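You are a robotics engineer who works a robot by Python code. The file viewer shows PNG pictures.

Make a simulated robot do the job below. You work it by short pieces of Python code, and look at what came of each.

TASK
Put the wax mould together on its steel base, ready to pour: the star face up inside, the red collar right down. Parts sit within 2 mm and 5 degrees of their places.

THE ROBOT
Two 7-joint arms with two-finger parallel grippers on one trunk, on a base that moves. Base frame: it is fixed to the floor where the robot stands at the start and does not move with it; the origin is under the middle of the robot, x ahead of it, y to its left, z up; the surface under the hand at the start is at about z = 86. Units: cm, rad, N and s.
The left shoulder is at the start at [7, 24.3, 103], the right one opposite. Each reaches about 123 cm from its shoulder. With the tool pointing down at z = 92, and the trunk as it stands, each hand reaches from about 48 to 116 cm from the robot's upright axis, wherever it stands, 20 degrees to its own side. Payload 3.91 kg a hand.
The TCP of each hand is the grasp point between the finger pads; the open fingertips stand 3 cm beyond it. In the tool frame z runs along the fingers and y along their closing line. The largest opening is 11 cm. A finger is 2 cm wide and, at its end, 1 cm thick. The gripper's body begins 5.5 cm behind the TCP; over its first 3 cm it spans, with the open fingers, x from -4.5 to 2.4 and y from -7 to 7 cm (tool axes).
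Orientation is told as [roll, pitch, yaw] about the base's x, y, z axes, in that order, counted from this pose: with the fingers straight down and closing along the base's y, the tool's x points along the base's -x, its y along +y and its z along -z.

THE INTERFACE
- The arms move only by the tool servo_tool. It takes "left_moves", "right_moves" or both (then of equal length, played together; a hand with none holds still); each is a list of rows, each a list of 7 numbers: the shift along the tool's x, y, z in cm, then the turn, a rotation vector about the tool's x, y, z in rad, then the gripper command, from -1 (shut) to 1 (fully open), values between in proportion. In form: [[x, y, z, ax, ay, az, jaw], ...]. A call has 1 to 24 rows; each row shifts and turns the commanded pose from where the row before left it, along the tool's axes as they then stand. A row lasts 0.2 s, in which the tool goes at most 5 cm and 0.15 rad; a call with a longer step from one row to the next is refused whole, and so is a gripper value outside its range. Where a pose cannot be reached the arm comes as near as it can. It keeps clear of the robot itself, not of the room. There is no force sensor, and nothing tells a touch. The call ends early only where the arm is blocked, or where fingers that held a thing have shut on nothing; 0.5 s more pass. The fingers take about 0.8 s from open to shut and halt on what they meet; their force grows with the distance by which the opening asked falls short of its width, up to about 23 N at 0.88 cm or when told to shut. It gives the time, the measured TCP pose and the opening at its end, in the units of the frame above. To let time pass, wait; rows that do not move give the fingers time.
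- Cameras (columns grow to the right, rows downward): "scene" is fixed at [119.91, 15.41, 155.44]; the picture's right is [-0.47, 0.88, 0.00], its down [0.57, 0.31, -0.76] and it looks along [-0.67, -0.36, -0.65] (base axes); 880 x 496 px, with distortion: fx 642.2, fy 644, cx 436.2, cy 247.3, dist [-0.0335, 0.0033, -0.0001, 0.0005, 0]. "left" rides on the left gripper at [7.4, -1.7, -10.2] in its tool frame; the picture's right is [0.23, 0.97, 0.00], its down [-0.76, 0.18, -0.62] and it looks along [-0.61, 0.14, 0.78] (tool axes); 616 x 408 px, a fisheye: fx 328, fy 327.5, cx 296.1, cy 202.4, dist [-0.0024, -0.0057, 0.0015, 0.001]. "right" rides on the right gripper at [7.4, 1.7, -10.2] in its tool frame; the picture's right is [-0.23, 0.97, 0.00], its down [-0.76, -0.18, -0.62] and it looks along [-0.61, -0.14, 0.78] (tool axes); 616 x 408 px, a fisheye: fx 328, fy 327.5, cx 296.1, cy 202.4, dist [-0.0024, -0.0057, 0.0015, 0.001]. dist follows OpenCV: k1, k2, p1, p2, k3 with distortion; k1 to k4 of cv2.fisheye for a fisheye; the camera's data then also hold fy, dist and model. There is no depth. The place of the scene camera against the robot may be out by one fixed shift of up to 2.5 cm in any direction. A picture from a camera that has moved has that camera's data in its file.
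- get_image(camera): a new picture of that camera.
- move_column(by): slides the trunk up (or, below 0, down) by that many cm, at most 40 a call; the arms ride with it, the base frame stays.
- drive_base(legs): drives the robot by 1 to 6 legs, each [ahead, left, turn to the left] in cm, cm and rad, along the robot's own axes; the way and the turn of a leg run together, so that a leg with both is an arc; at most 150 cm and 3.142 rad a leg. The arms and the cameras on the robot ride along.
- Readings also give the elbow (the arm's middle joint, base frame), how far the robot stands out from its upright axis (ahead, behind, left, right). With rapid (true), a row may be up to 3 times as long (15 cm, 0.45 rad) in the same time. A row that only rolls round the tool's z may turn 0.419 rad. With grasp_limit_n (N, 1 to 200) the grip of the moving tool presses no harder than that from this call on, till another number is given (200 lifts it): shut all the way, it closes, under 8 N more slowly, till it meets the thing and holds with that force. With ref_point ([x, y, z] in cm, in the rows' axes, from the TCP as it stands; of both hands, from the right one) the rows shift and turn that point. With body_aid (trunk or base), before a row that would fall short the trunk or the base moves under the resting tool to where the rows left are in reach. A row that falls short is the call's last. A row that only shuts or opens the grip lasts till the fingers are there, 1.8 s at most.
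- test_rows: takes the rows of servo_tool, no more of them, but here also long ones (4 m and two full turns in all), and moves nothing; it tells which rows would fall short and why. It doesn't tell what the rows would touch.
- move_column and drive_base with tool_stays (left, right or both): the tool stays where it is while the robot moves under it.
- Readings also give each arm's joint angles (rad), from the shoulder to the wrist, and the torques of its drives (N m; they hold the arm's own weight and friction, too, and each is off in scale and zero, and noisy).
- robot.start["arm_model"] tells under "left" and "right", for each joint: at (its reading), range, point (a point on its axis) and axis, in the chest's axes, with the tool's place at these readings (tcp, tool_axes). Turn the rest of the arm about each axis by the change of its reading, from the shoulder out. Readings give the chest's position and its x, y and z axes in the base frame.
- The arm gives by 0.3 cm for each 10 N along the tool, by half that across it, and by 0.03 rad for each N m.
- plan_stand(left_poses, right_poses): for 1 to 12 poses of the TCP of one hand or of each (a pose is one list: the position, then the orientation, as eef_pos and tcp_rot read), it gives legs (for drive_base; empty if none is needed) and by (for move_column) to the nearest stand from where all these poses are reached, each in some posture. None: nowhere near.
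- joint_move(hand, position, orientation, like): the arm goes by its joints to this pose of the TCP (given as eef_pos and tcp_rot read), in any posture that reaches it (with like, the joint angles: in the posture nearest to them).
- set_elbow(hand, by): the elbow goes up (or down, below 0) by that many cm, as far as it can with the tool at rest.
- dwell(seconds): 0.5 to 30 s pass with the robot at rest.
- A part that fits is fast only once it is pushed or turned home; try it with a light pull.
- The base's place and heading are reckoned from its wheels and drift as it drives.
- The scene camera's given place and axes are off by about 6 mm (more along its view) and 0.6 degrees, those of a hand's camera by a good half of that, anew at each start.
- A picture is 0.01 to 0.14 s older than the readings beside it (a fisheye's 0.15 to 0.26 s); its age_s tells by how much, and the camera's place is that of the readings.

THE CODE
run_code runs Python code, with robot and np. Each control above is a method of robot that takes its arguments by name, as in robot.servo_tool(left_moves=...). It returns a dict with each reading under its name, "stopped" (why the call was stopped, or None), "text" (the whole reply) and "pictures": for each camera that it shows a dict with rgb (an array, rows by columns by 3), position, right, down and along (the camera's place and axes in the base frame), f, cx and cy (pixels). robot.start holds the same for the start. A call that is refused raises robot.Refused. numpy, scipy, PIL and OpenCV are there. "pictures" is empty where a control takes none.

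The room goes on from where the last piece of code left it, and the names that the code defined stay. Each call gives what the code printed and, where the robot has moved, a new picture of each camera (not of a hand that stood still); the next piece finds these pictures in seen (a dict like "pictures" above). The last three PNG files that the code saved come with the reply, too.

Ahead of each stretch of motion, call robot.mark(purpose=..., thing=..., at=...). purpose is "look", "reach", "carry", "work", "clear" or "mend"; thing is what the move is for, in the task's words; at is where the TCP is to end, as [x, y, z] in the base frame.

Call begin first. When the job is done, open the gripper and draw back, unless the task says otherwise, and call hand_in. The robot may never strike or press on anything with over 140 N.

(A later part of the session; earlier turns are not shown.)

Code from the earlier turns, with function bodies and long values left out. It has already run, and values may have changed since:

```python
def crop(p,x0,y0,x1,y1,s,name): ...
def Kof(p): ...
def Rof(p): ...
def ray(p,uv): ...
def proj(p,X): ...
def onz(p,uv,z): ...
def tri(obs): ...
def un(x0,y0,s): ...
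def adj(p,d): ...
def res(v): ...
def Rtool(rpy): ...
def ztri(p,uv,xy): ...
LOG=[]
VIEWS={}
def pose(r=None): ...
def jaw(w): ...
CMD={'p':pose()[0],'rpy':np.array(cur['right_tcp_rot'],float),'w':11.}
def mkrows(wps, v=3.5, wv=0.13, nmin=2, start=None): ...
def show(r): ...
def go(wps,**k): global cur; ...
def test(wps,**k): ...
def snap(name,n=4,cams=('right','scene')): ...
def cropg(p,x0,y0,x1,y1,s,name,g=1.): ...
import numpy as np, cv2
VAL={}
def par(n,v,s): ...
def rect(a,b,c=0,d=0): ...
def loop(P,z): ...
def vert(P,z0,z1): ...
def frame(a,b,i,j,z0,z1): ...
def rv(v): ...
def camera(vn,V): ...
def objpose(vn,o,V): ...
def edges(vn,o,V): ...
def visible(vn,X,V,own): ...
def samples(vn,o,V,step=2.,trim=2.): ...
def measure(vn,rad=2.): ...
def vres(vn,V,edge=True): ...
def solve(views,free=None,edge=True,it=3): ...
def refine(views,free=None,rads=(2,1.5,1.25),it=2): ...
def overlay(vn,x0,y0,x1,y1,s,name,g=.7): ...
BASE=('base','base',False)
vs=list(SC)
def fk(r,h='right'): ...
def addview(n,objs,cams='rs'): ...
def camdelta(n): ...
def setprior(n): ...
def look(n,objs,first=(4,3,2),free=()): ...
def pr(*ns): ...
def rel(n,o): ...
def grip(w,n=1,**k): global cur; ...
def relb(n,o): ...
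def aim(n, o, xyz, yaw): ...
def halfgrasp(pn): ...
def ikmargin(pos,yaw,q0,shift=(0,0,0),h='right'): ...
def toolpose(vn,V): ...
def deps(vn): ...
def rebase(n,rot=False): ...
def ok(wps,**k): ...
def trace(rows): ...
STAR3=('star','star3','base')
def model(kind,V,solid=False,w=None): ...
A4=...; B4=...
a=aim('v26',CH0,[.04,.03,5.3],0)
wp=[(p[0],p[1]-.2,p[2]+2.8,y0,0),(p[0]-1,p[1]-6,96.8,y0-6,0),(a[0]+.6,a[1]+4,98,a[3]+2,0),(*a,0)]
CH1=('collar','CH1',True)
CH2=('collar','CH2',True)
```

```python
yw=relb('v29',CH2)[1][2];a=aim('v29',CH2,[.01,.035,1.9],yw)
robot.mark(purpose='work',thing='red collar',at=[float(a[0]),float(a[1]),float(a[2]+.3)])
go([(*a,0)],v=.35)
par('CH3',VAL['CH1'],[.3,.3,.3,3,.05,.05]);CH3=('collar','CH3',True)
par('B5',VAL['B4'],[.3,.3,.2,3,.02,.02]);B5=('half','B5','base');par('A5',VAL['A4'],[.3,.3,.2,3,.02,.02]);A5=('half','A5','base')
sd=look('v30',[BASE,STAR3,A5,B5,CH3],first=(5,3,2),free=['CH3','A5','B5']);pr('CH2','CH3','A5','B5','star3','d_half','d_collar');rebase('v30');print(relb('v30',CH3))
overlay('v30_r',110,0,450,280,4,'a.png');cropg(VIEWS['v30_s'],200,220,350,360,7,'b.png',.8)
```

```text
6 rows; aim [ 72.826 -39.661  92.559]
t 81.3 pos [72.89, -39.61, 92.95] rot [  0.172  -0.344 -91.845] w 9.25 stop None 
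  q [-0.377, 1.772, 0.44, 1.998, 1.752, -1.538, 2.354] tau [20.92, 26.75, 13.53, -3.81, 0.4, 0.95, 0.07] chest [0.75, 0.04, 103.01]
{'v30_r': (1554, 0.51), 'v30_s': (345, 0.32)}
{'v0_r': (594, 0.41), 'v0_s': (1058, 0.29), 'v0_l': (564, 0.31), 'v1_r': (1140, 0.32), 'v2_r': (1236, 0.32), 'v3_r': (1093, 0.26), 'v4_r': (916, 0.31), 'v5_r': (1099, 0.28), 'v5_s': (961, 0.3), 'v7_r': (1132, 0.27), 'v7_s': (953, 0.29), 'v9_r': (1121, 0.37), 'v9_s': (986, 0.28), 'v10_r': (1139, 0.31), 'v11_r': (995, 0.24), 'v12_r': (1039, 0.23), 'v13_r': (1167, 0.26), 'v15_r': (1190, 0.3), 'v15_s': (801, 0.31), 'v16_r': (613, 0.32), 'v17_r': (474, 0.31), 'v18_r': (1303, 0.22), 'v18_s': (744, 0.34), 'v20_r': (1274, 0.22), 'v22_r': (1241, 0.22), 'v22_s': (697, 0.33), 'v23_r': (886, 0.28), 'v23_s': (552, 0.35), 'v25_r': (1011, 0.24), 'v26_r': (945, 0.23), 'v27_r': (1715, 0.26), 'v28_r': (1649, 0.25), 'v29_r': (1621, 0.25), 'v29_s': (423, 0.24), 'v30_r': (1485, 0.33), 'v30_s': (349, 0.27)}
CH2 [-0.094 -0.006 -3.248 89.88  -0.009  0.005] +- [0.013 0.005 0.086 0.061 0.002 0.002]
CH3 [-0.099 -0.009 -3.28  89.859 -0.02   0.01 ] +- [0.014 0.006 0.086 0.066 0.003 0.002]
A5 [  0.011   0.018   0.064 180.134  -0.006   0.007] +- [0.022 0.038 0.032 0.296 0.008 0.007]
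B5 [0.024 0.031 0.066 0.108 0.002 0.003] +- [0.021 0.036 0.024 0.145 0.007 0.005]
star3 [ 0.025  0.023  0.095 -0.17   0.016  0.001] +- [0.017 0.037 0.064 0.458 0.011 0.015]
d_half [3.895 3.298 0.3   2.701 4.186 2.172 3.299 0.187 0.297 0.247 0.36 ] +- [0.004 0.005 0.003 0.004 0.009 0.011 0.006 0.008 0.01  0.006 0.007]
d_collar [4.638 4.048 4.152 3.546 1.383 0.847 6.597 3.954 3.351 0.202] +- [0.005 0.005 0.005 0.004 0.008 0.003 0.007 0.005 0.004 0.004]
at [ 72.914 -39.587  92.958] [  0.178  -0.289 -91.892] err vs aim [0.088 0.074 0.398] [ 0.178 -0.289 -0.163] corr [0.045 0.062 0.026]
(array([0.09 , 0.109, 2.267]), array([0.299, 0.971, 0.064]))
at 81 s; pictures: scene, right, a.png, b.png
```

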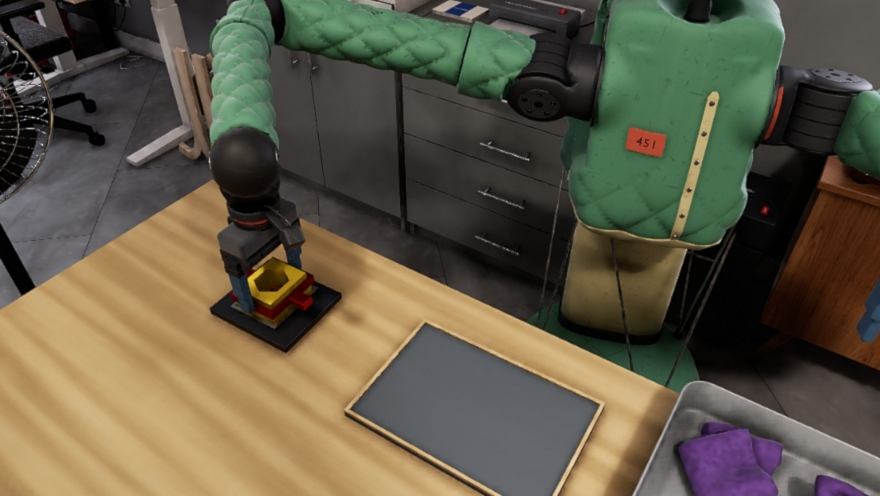

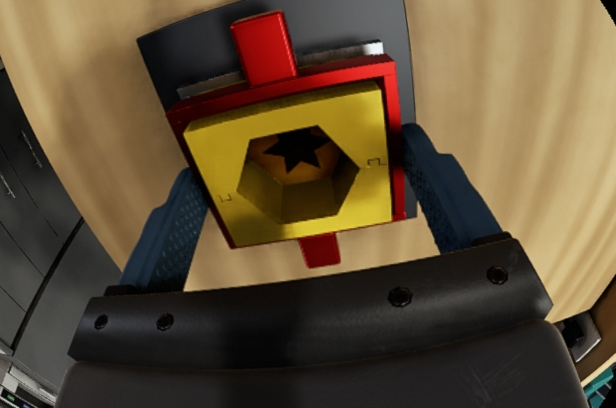

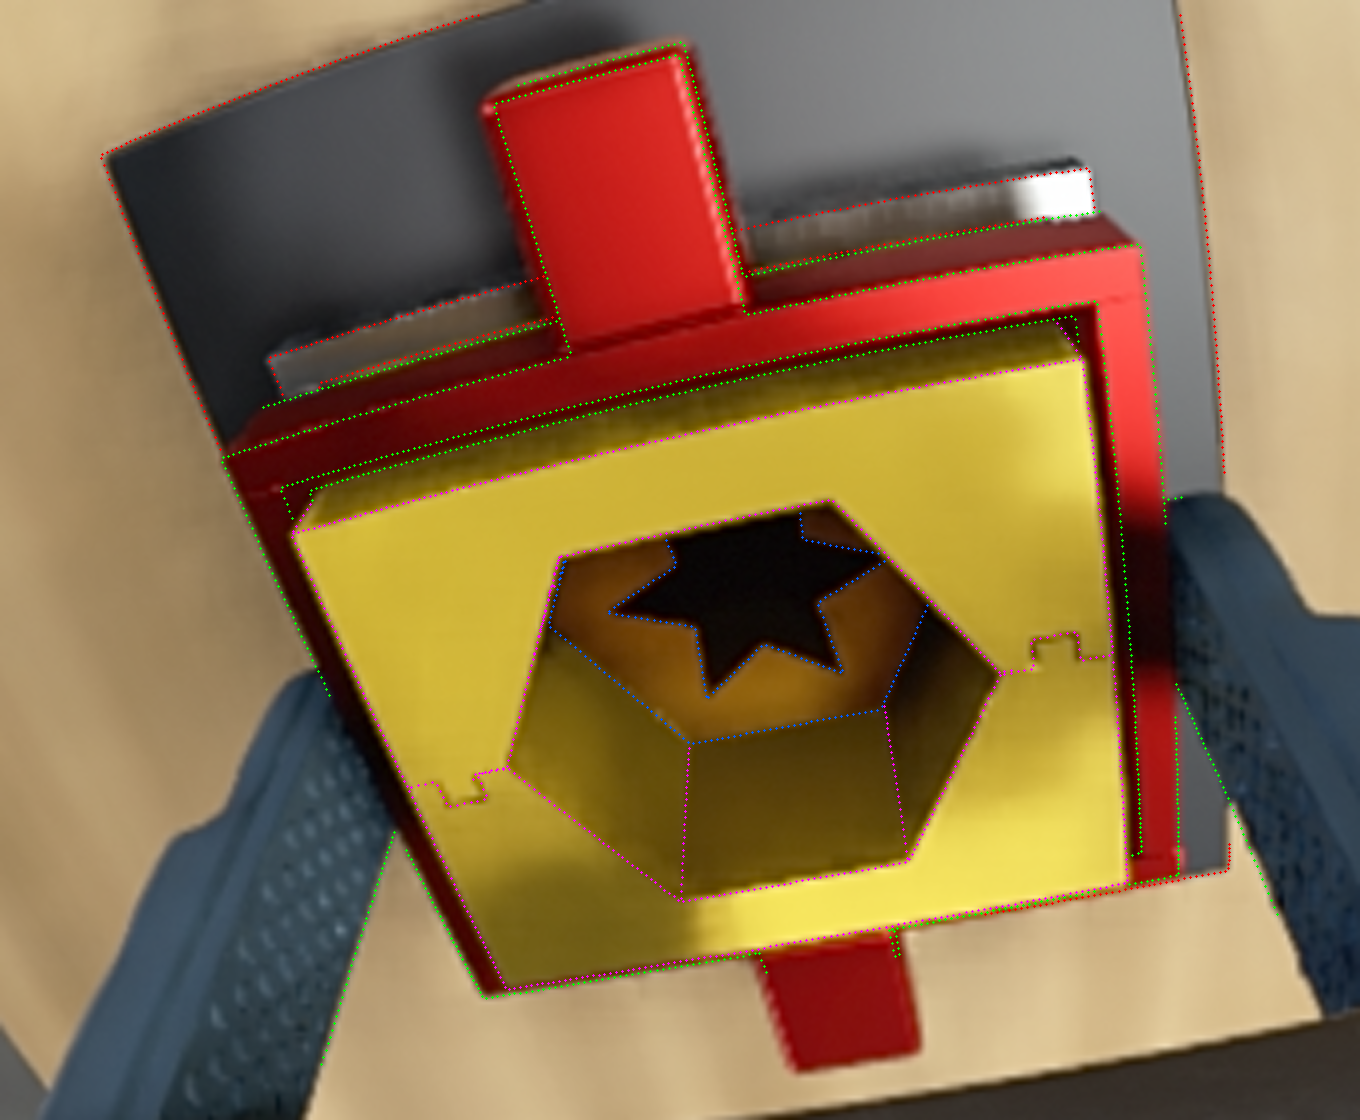

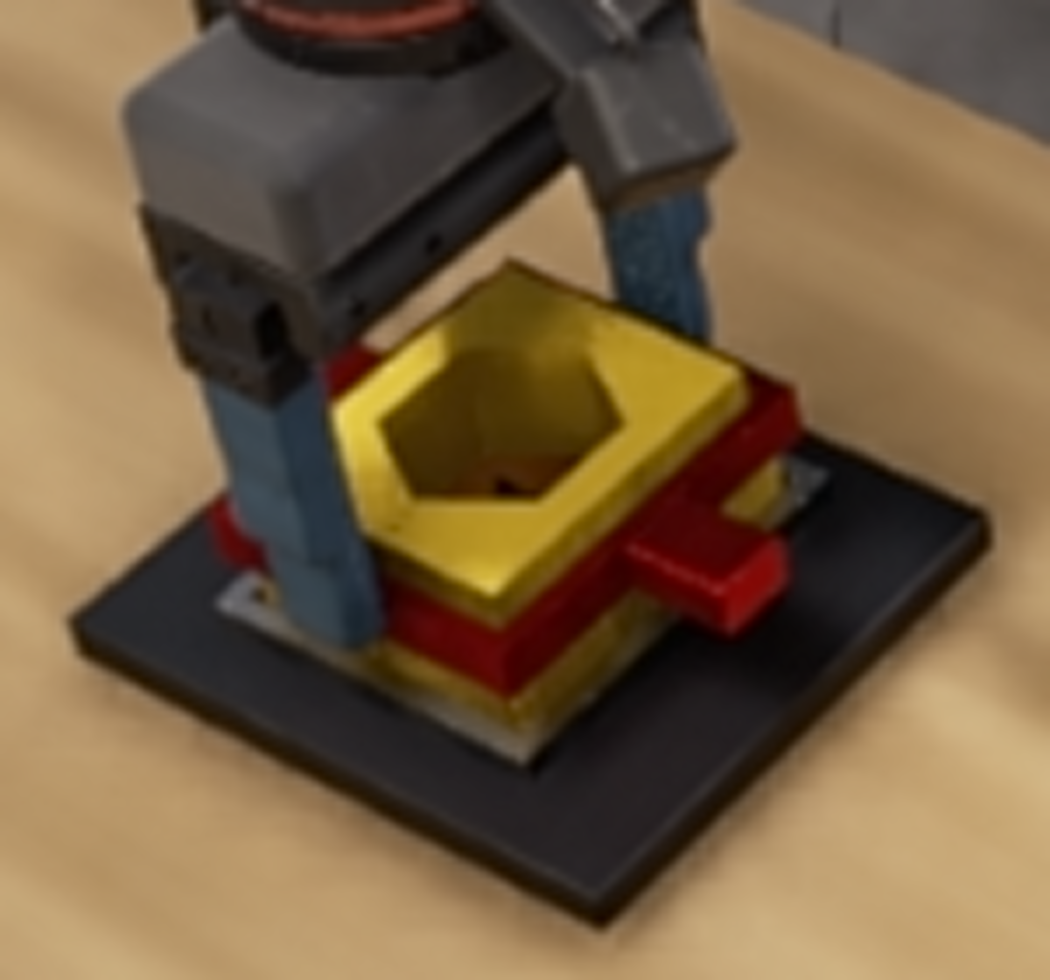

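```python
p=CMD['p'].copy();y0=np.degrees(CMD['rpy'][2])
robot.mark(purpose='clear',thing='red collar',at=[float(p[0]),float(p[1]),106.])
cur=robot.servo_tool(right_moves=[[0,0,-.1,0,0,0,1],[0,0,-.15,0,0,0,1],[0,0,-.05,0,0,0,1]]);LOG.append(cur);show(cur);CMD['w']=11
assert cur['right_width']>10.3
go([(p[0],p[1],106,y0,11)],v=2.4)
par('col3',[.04,.05,2.26,0,0,0],[.3,.3,.3,3,.05,.05]);COL3=('collar','col3','base')
par('B6',VAL['B4'],[.3,.3,.2,3,.02,.02]);B6=('half','B6','base');par('A6',VAL['A4'],[.3,.3,.2,3,.02,.02]);A6=('half','A6','base')
par('star4',VAL['star3'],[.3,.3,.2,5,.02,.02]);STAR4=('star','star4','base')
sd=look('v31',[BASE,STAR4,A6,B6,COL3],first=(5,3,2),free=['col3','A6','B6']);pr('col3','A6','B6','star4','base','d_half');rebase('v31')
cropg(VIEWS['v31_r'],190,0,370,150,7,'a.png',.8);cropg(VIEWS['v31_s'],200,240,350,360,7,'b.png',.8);overlay('v31_s',200,240,350,360,7,'c.png',.8)
```

```text
t 83.0 pos [72.95, -39.69, 92.92] rot [  0.057  -0.286 -91.845] w 10.95 stop None 
  q [-0.375, 1.77, 0.438, 2.0, 1.752, -1.539, 2.354] tau [26.66, 27.64, 15.83, -3.73, 0.01, 0.1, 0.24] chest [0.85, -0.04, 102.97]
7 rows; aim [ 72.914 -39.587 106.   ]
t 84.8 pos [72.96, -39.75, 106.03] rot [  0.172  -0.286 -91.845] w 10.95 stop None 
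  q [-0.272, 1.848, 0.52, 1.922, 1.897, -1.688, 2.328] tau [25.98, 27.94, 15.72, -5.85, -0.02, 0.22, 0.16] chest [0.84, 0.04, 103.08]
{'v31_r': (1139, 0.48), 'v31_s': (468, 0.38)}
{'v0_r': (591, 0.4), 'v0_s': (1058, 0.29), 'v0_l': (562, 0.3), 'v1_r': (1139, 0.32), 'v2_r': (1236, 0.32), 'v3_r': (1091, 0.26), 'v4_r': (915, 0.31), 'v5_r': (1097, 0.28), 'v5_s': (962, 0.3), 'v7_r': (1132, 0.27), 'v7_s': (953, 0.29), 'v9_r': (1120, 0.36), 'v9_s': (986, 0.28), 'v10_r': (1138, 0.31), 'v11_r': (995, 0.24), 'v12_r': (1040, 0.23), 'v13_r': (1167, 0.26), 'v15_r': (1190, 0.3), 'v15_s': (802, 0.31), 'v16_r': (610, 0.31), 'v17_r': (473, 0.31), 'v18_r': (1303, 0.22), 'v18_s': (744, 0.34), 'v20_r': (1279, 0.22), 'v22_r': (1242, 0.22), 'v22_s': (697, 0.32), 'v23_r': (887, 0.28), 'v23_s': (554, 0.35), 'v25_r': (1012, 0.25), 'v26_r': (943, 0.23), 'v27_r': (1698, 0.26), 'v28_r': (1647, 0.25), 'v29_r': (1621, 0.25), 'v29_s': (422, 0.24), 'v30_r': (1479, 0.31), 'v30_s': (349, 0.27), 'v31_r': (1108, 0.3), 'v31_s': (480, 0.35)}
col3 [ 0.102  0.081  2.246  0.251 -0.002 -0.01 ] +- [0.014 0.02  0.031 0.125 0.005 0.007]
A6 [  0.023   0.022   0.066 180.146  -0.002   0.001] +- [0.037 0.06  0.053 0.354 0.014 0.01 ]
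B6 [0.001 0.015 0.062 0.162 0.001 0.006] +- [0.037 0.061 0.051 0.261 0.013 0.009]
star4 [ 0.021  0.057  0.126 -0.178  0.024  0.004] +- [0.03  0.056 0.159 0.68  0.018 0.018]
base [ 72.821 -39.617  87.405  -2.107  -0.     -0.   ] +- [0.029 0.028 0.089 0.054 0.    0.   ]
d_half [3.897 3.3   0.3   2.703 4.187 2.172 3.301 0.188 0.296 0.247 0.36 ] +- [0.004 0.005 0.003 0.004 0.009 0.011 0.006 0.008 0.01  0.006 0.007]
at [ 72.958 -39.636 105.837] [  0.232  -0.129 -91.889] err vs aim [ 0.045 -0.05  -0.163] [ 0.232 -0.129 -0.16 ] corr [ 0.017  0.143 -0.16 ]
at 85 s; pictures: scene, right, a.png, b.png, c.png
```

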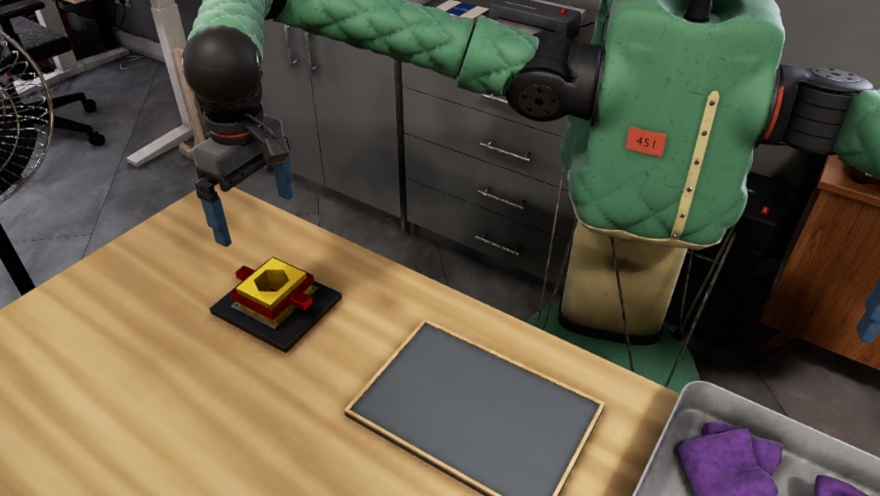

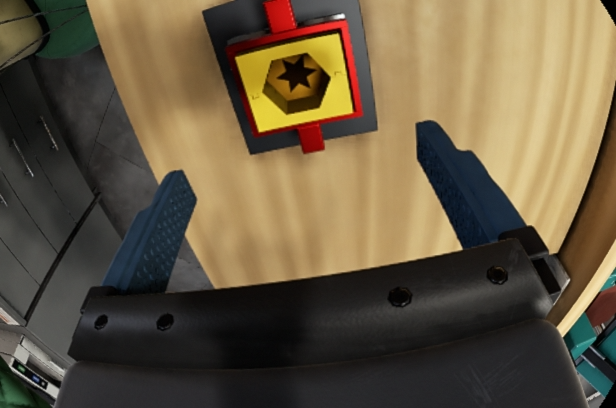

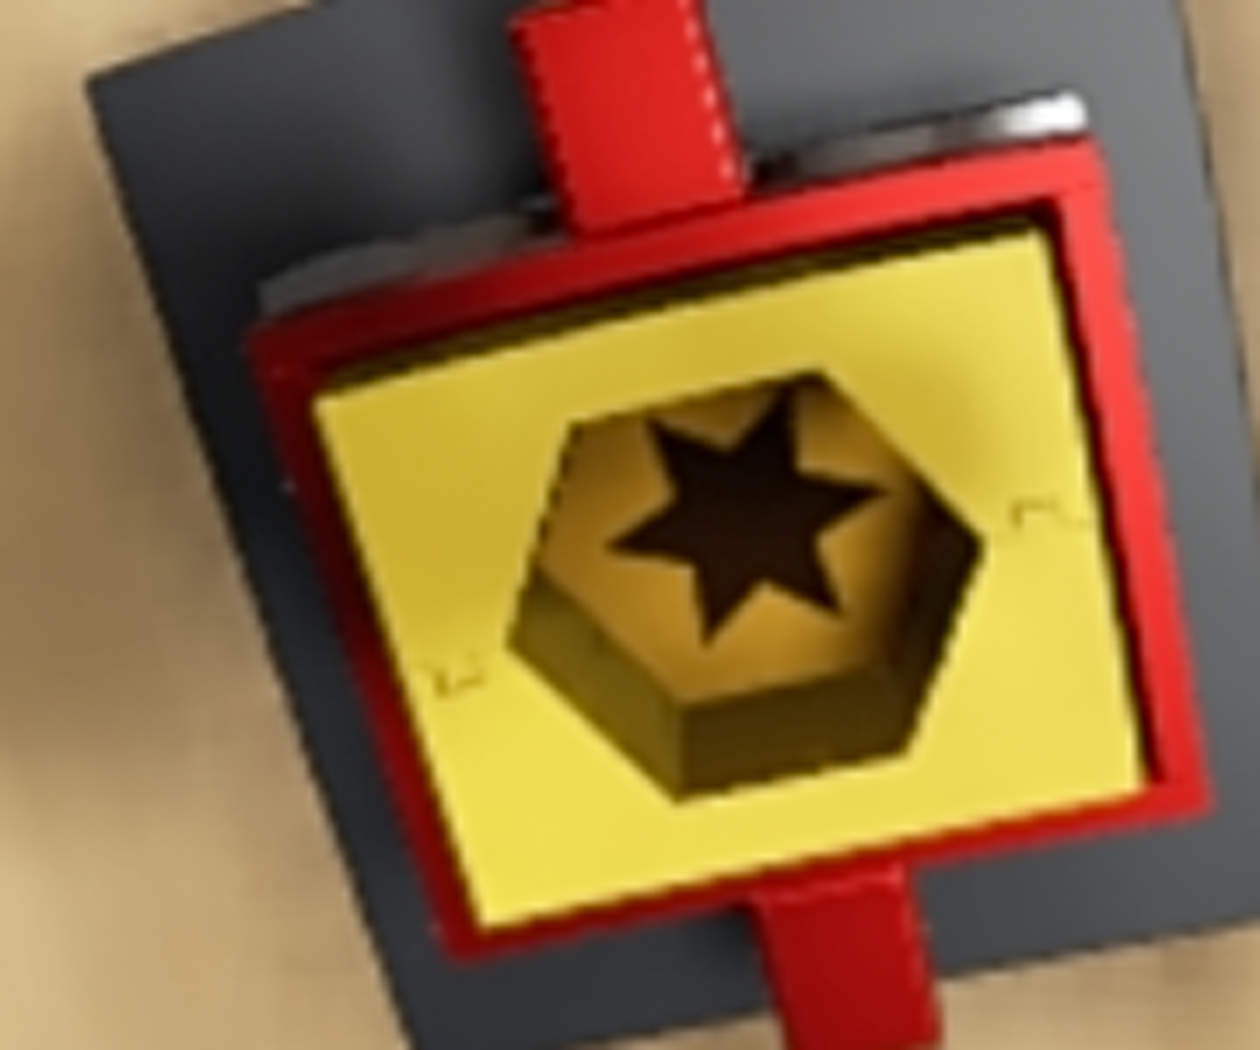

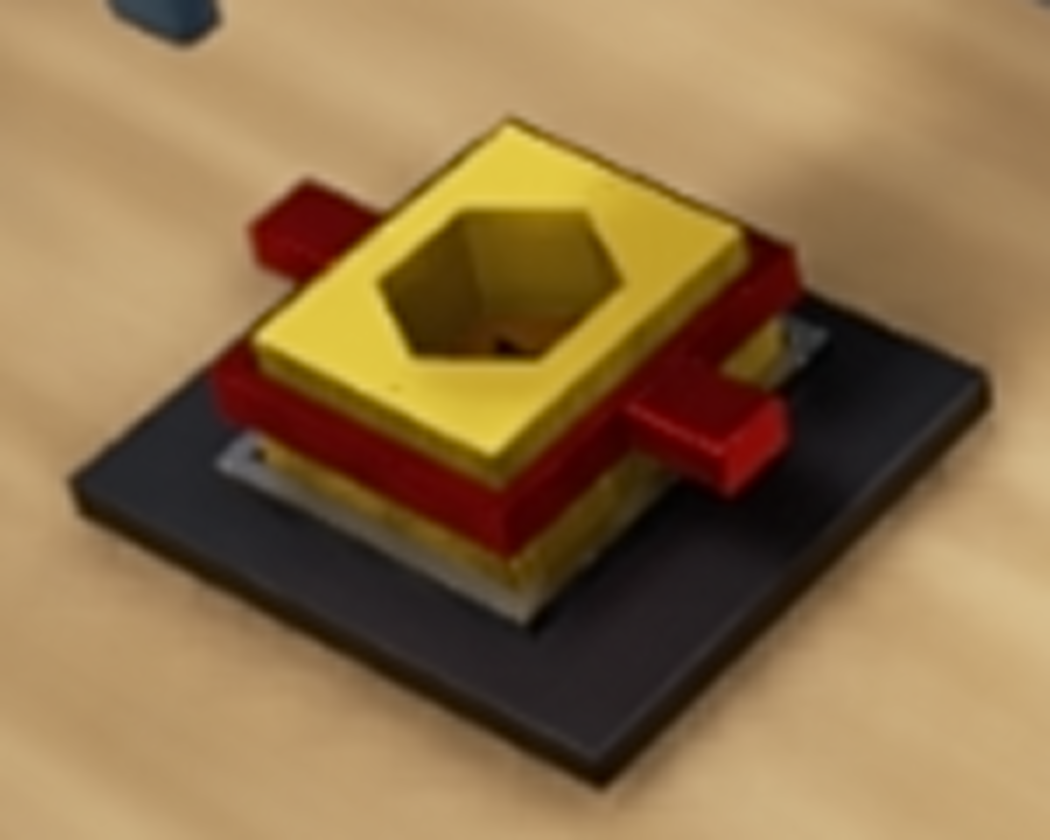

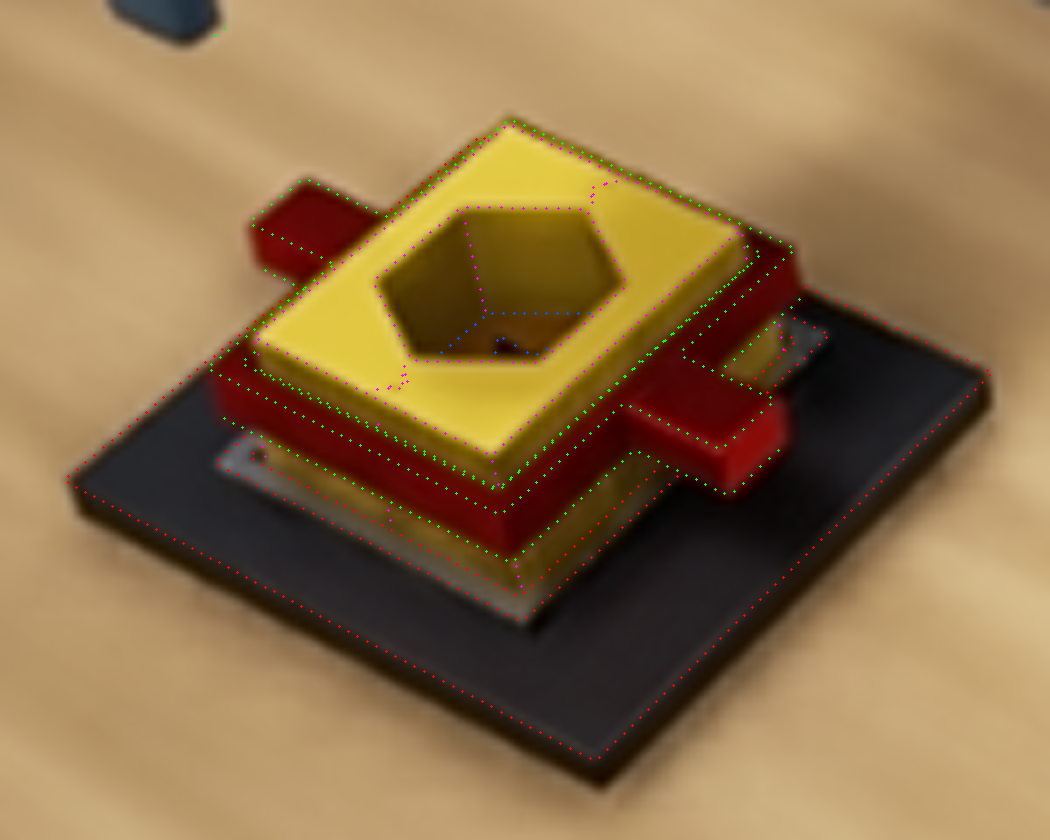

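Request:
hand_in()

```text
Handed in.
```

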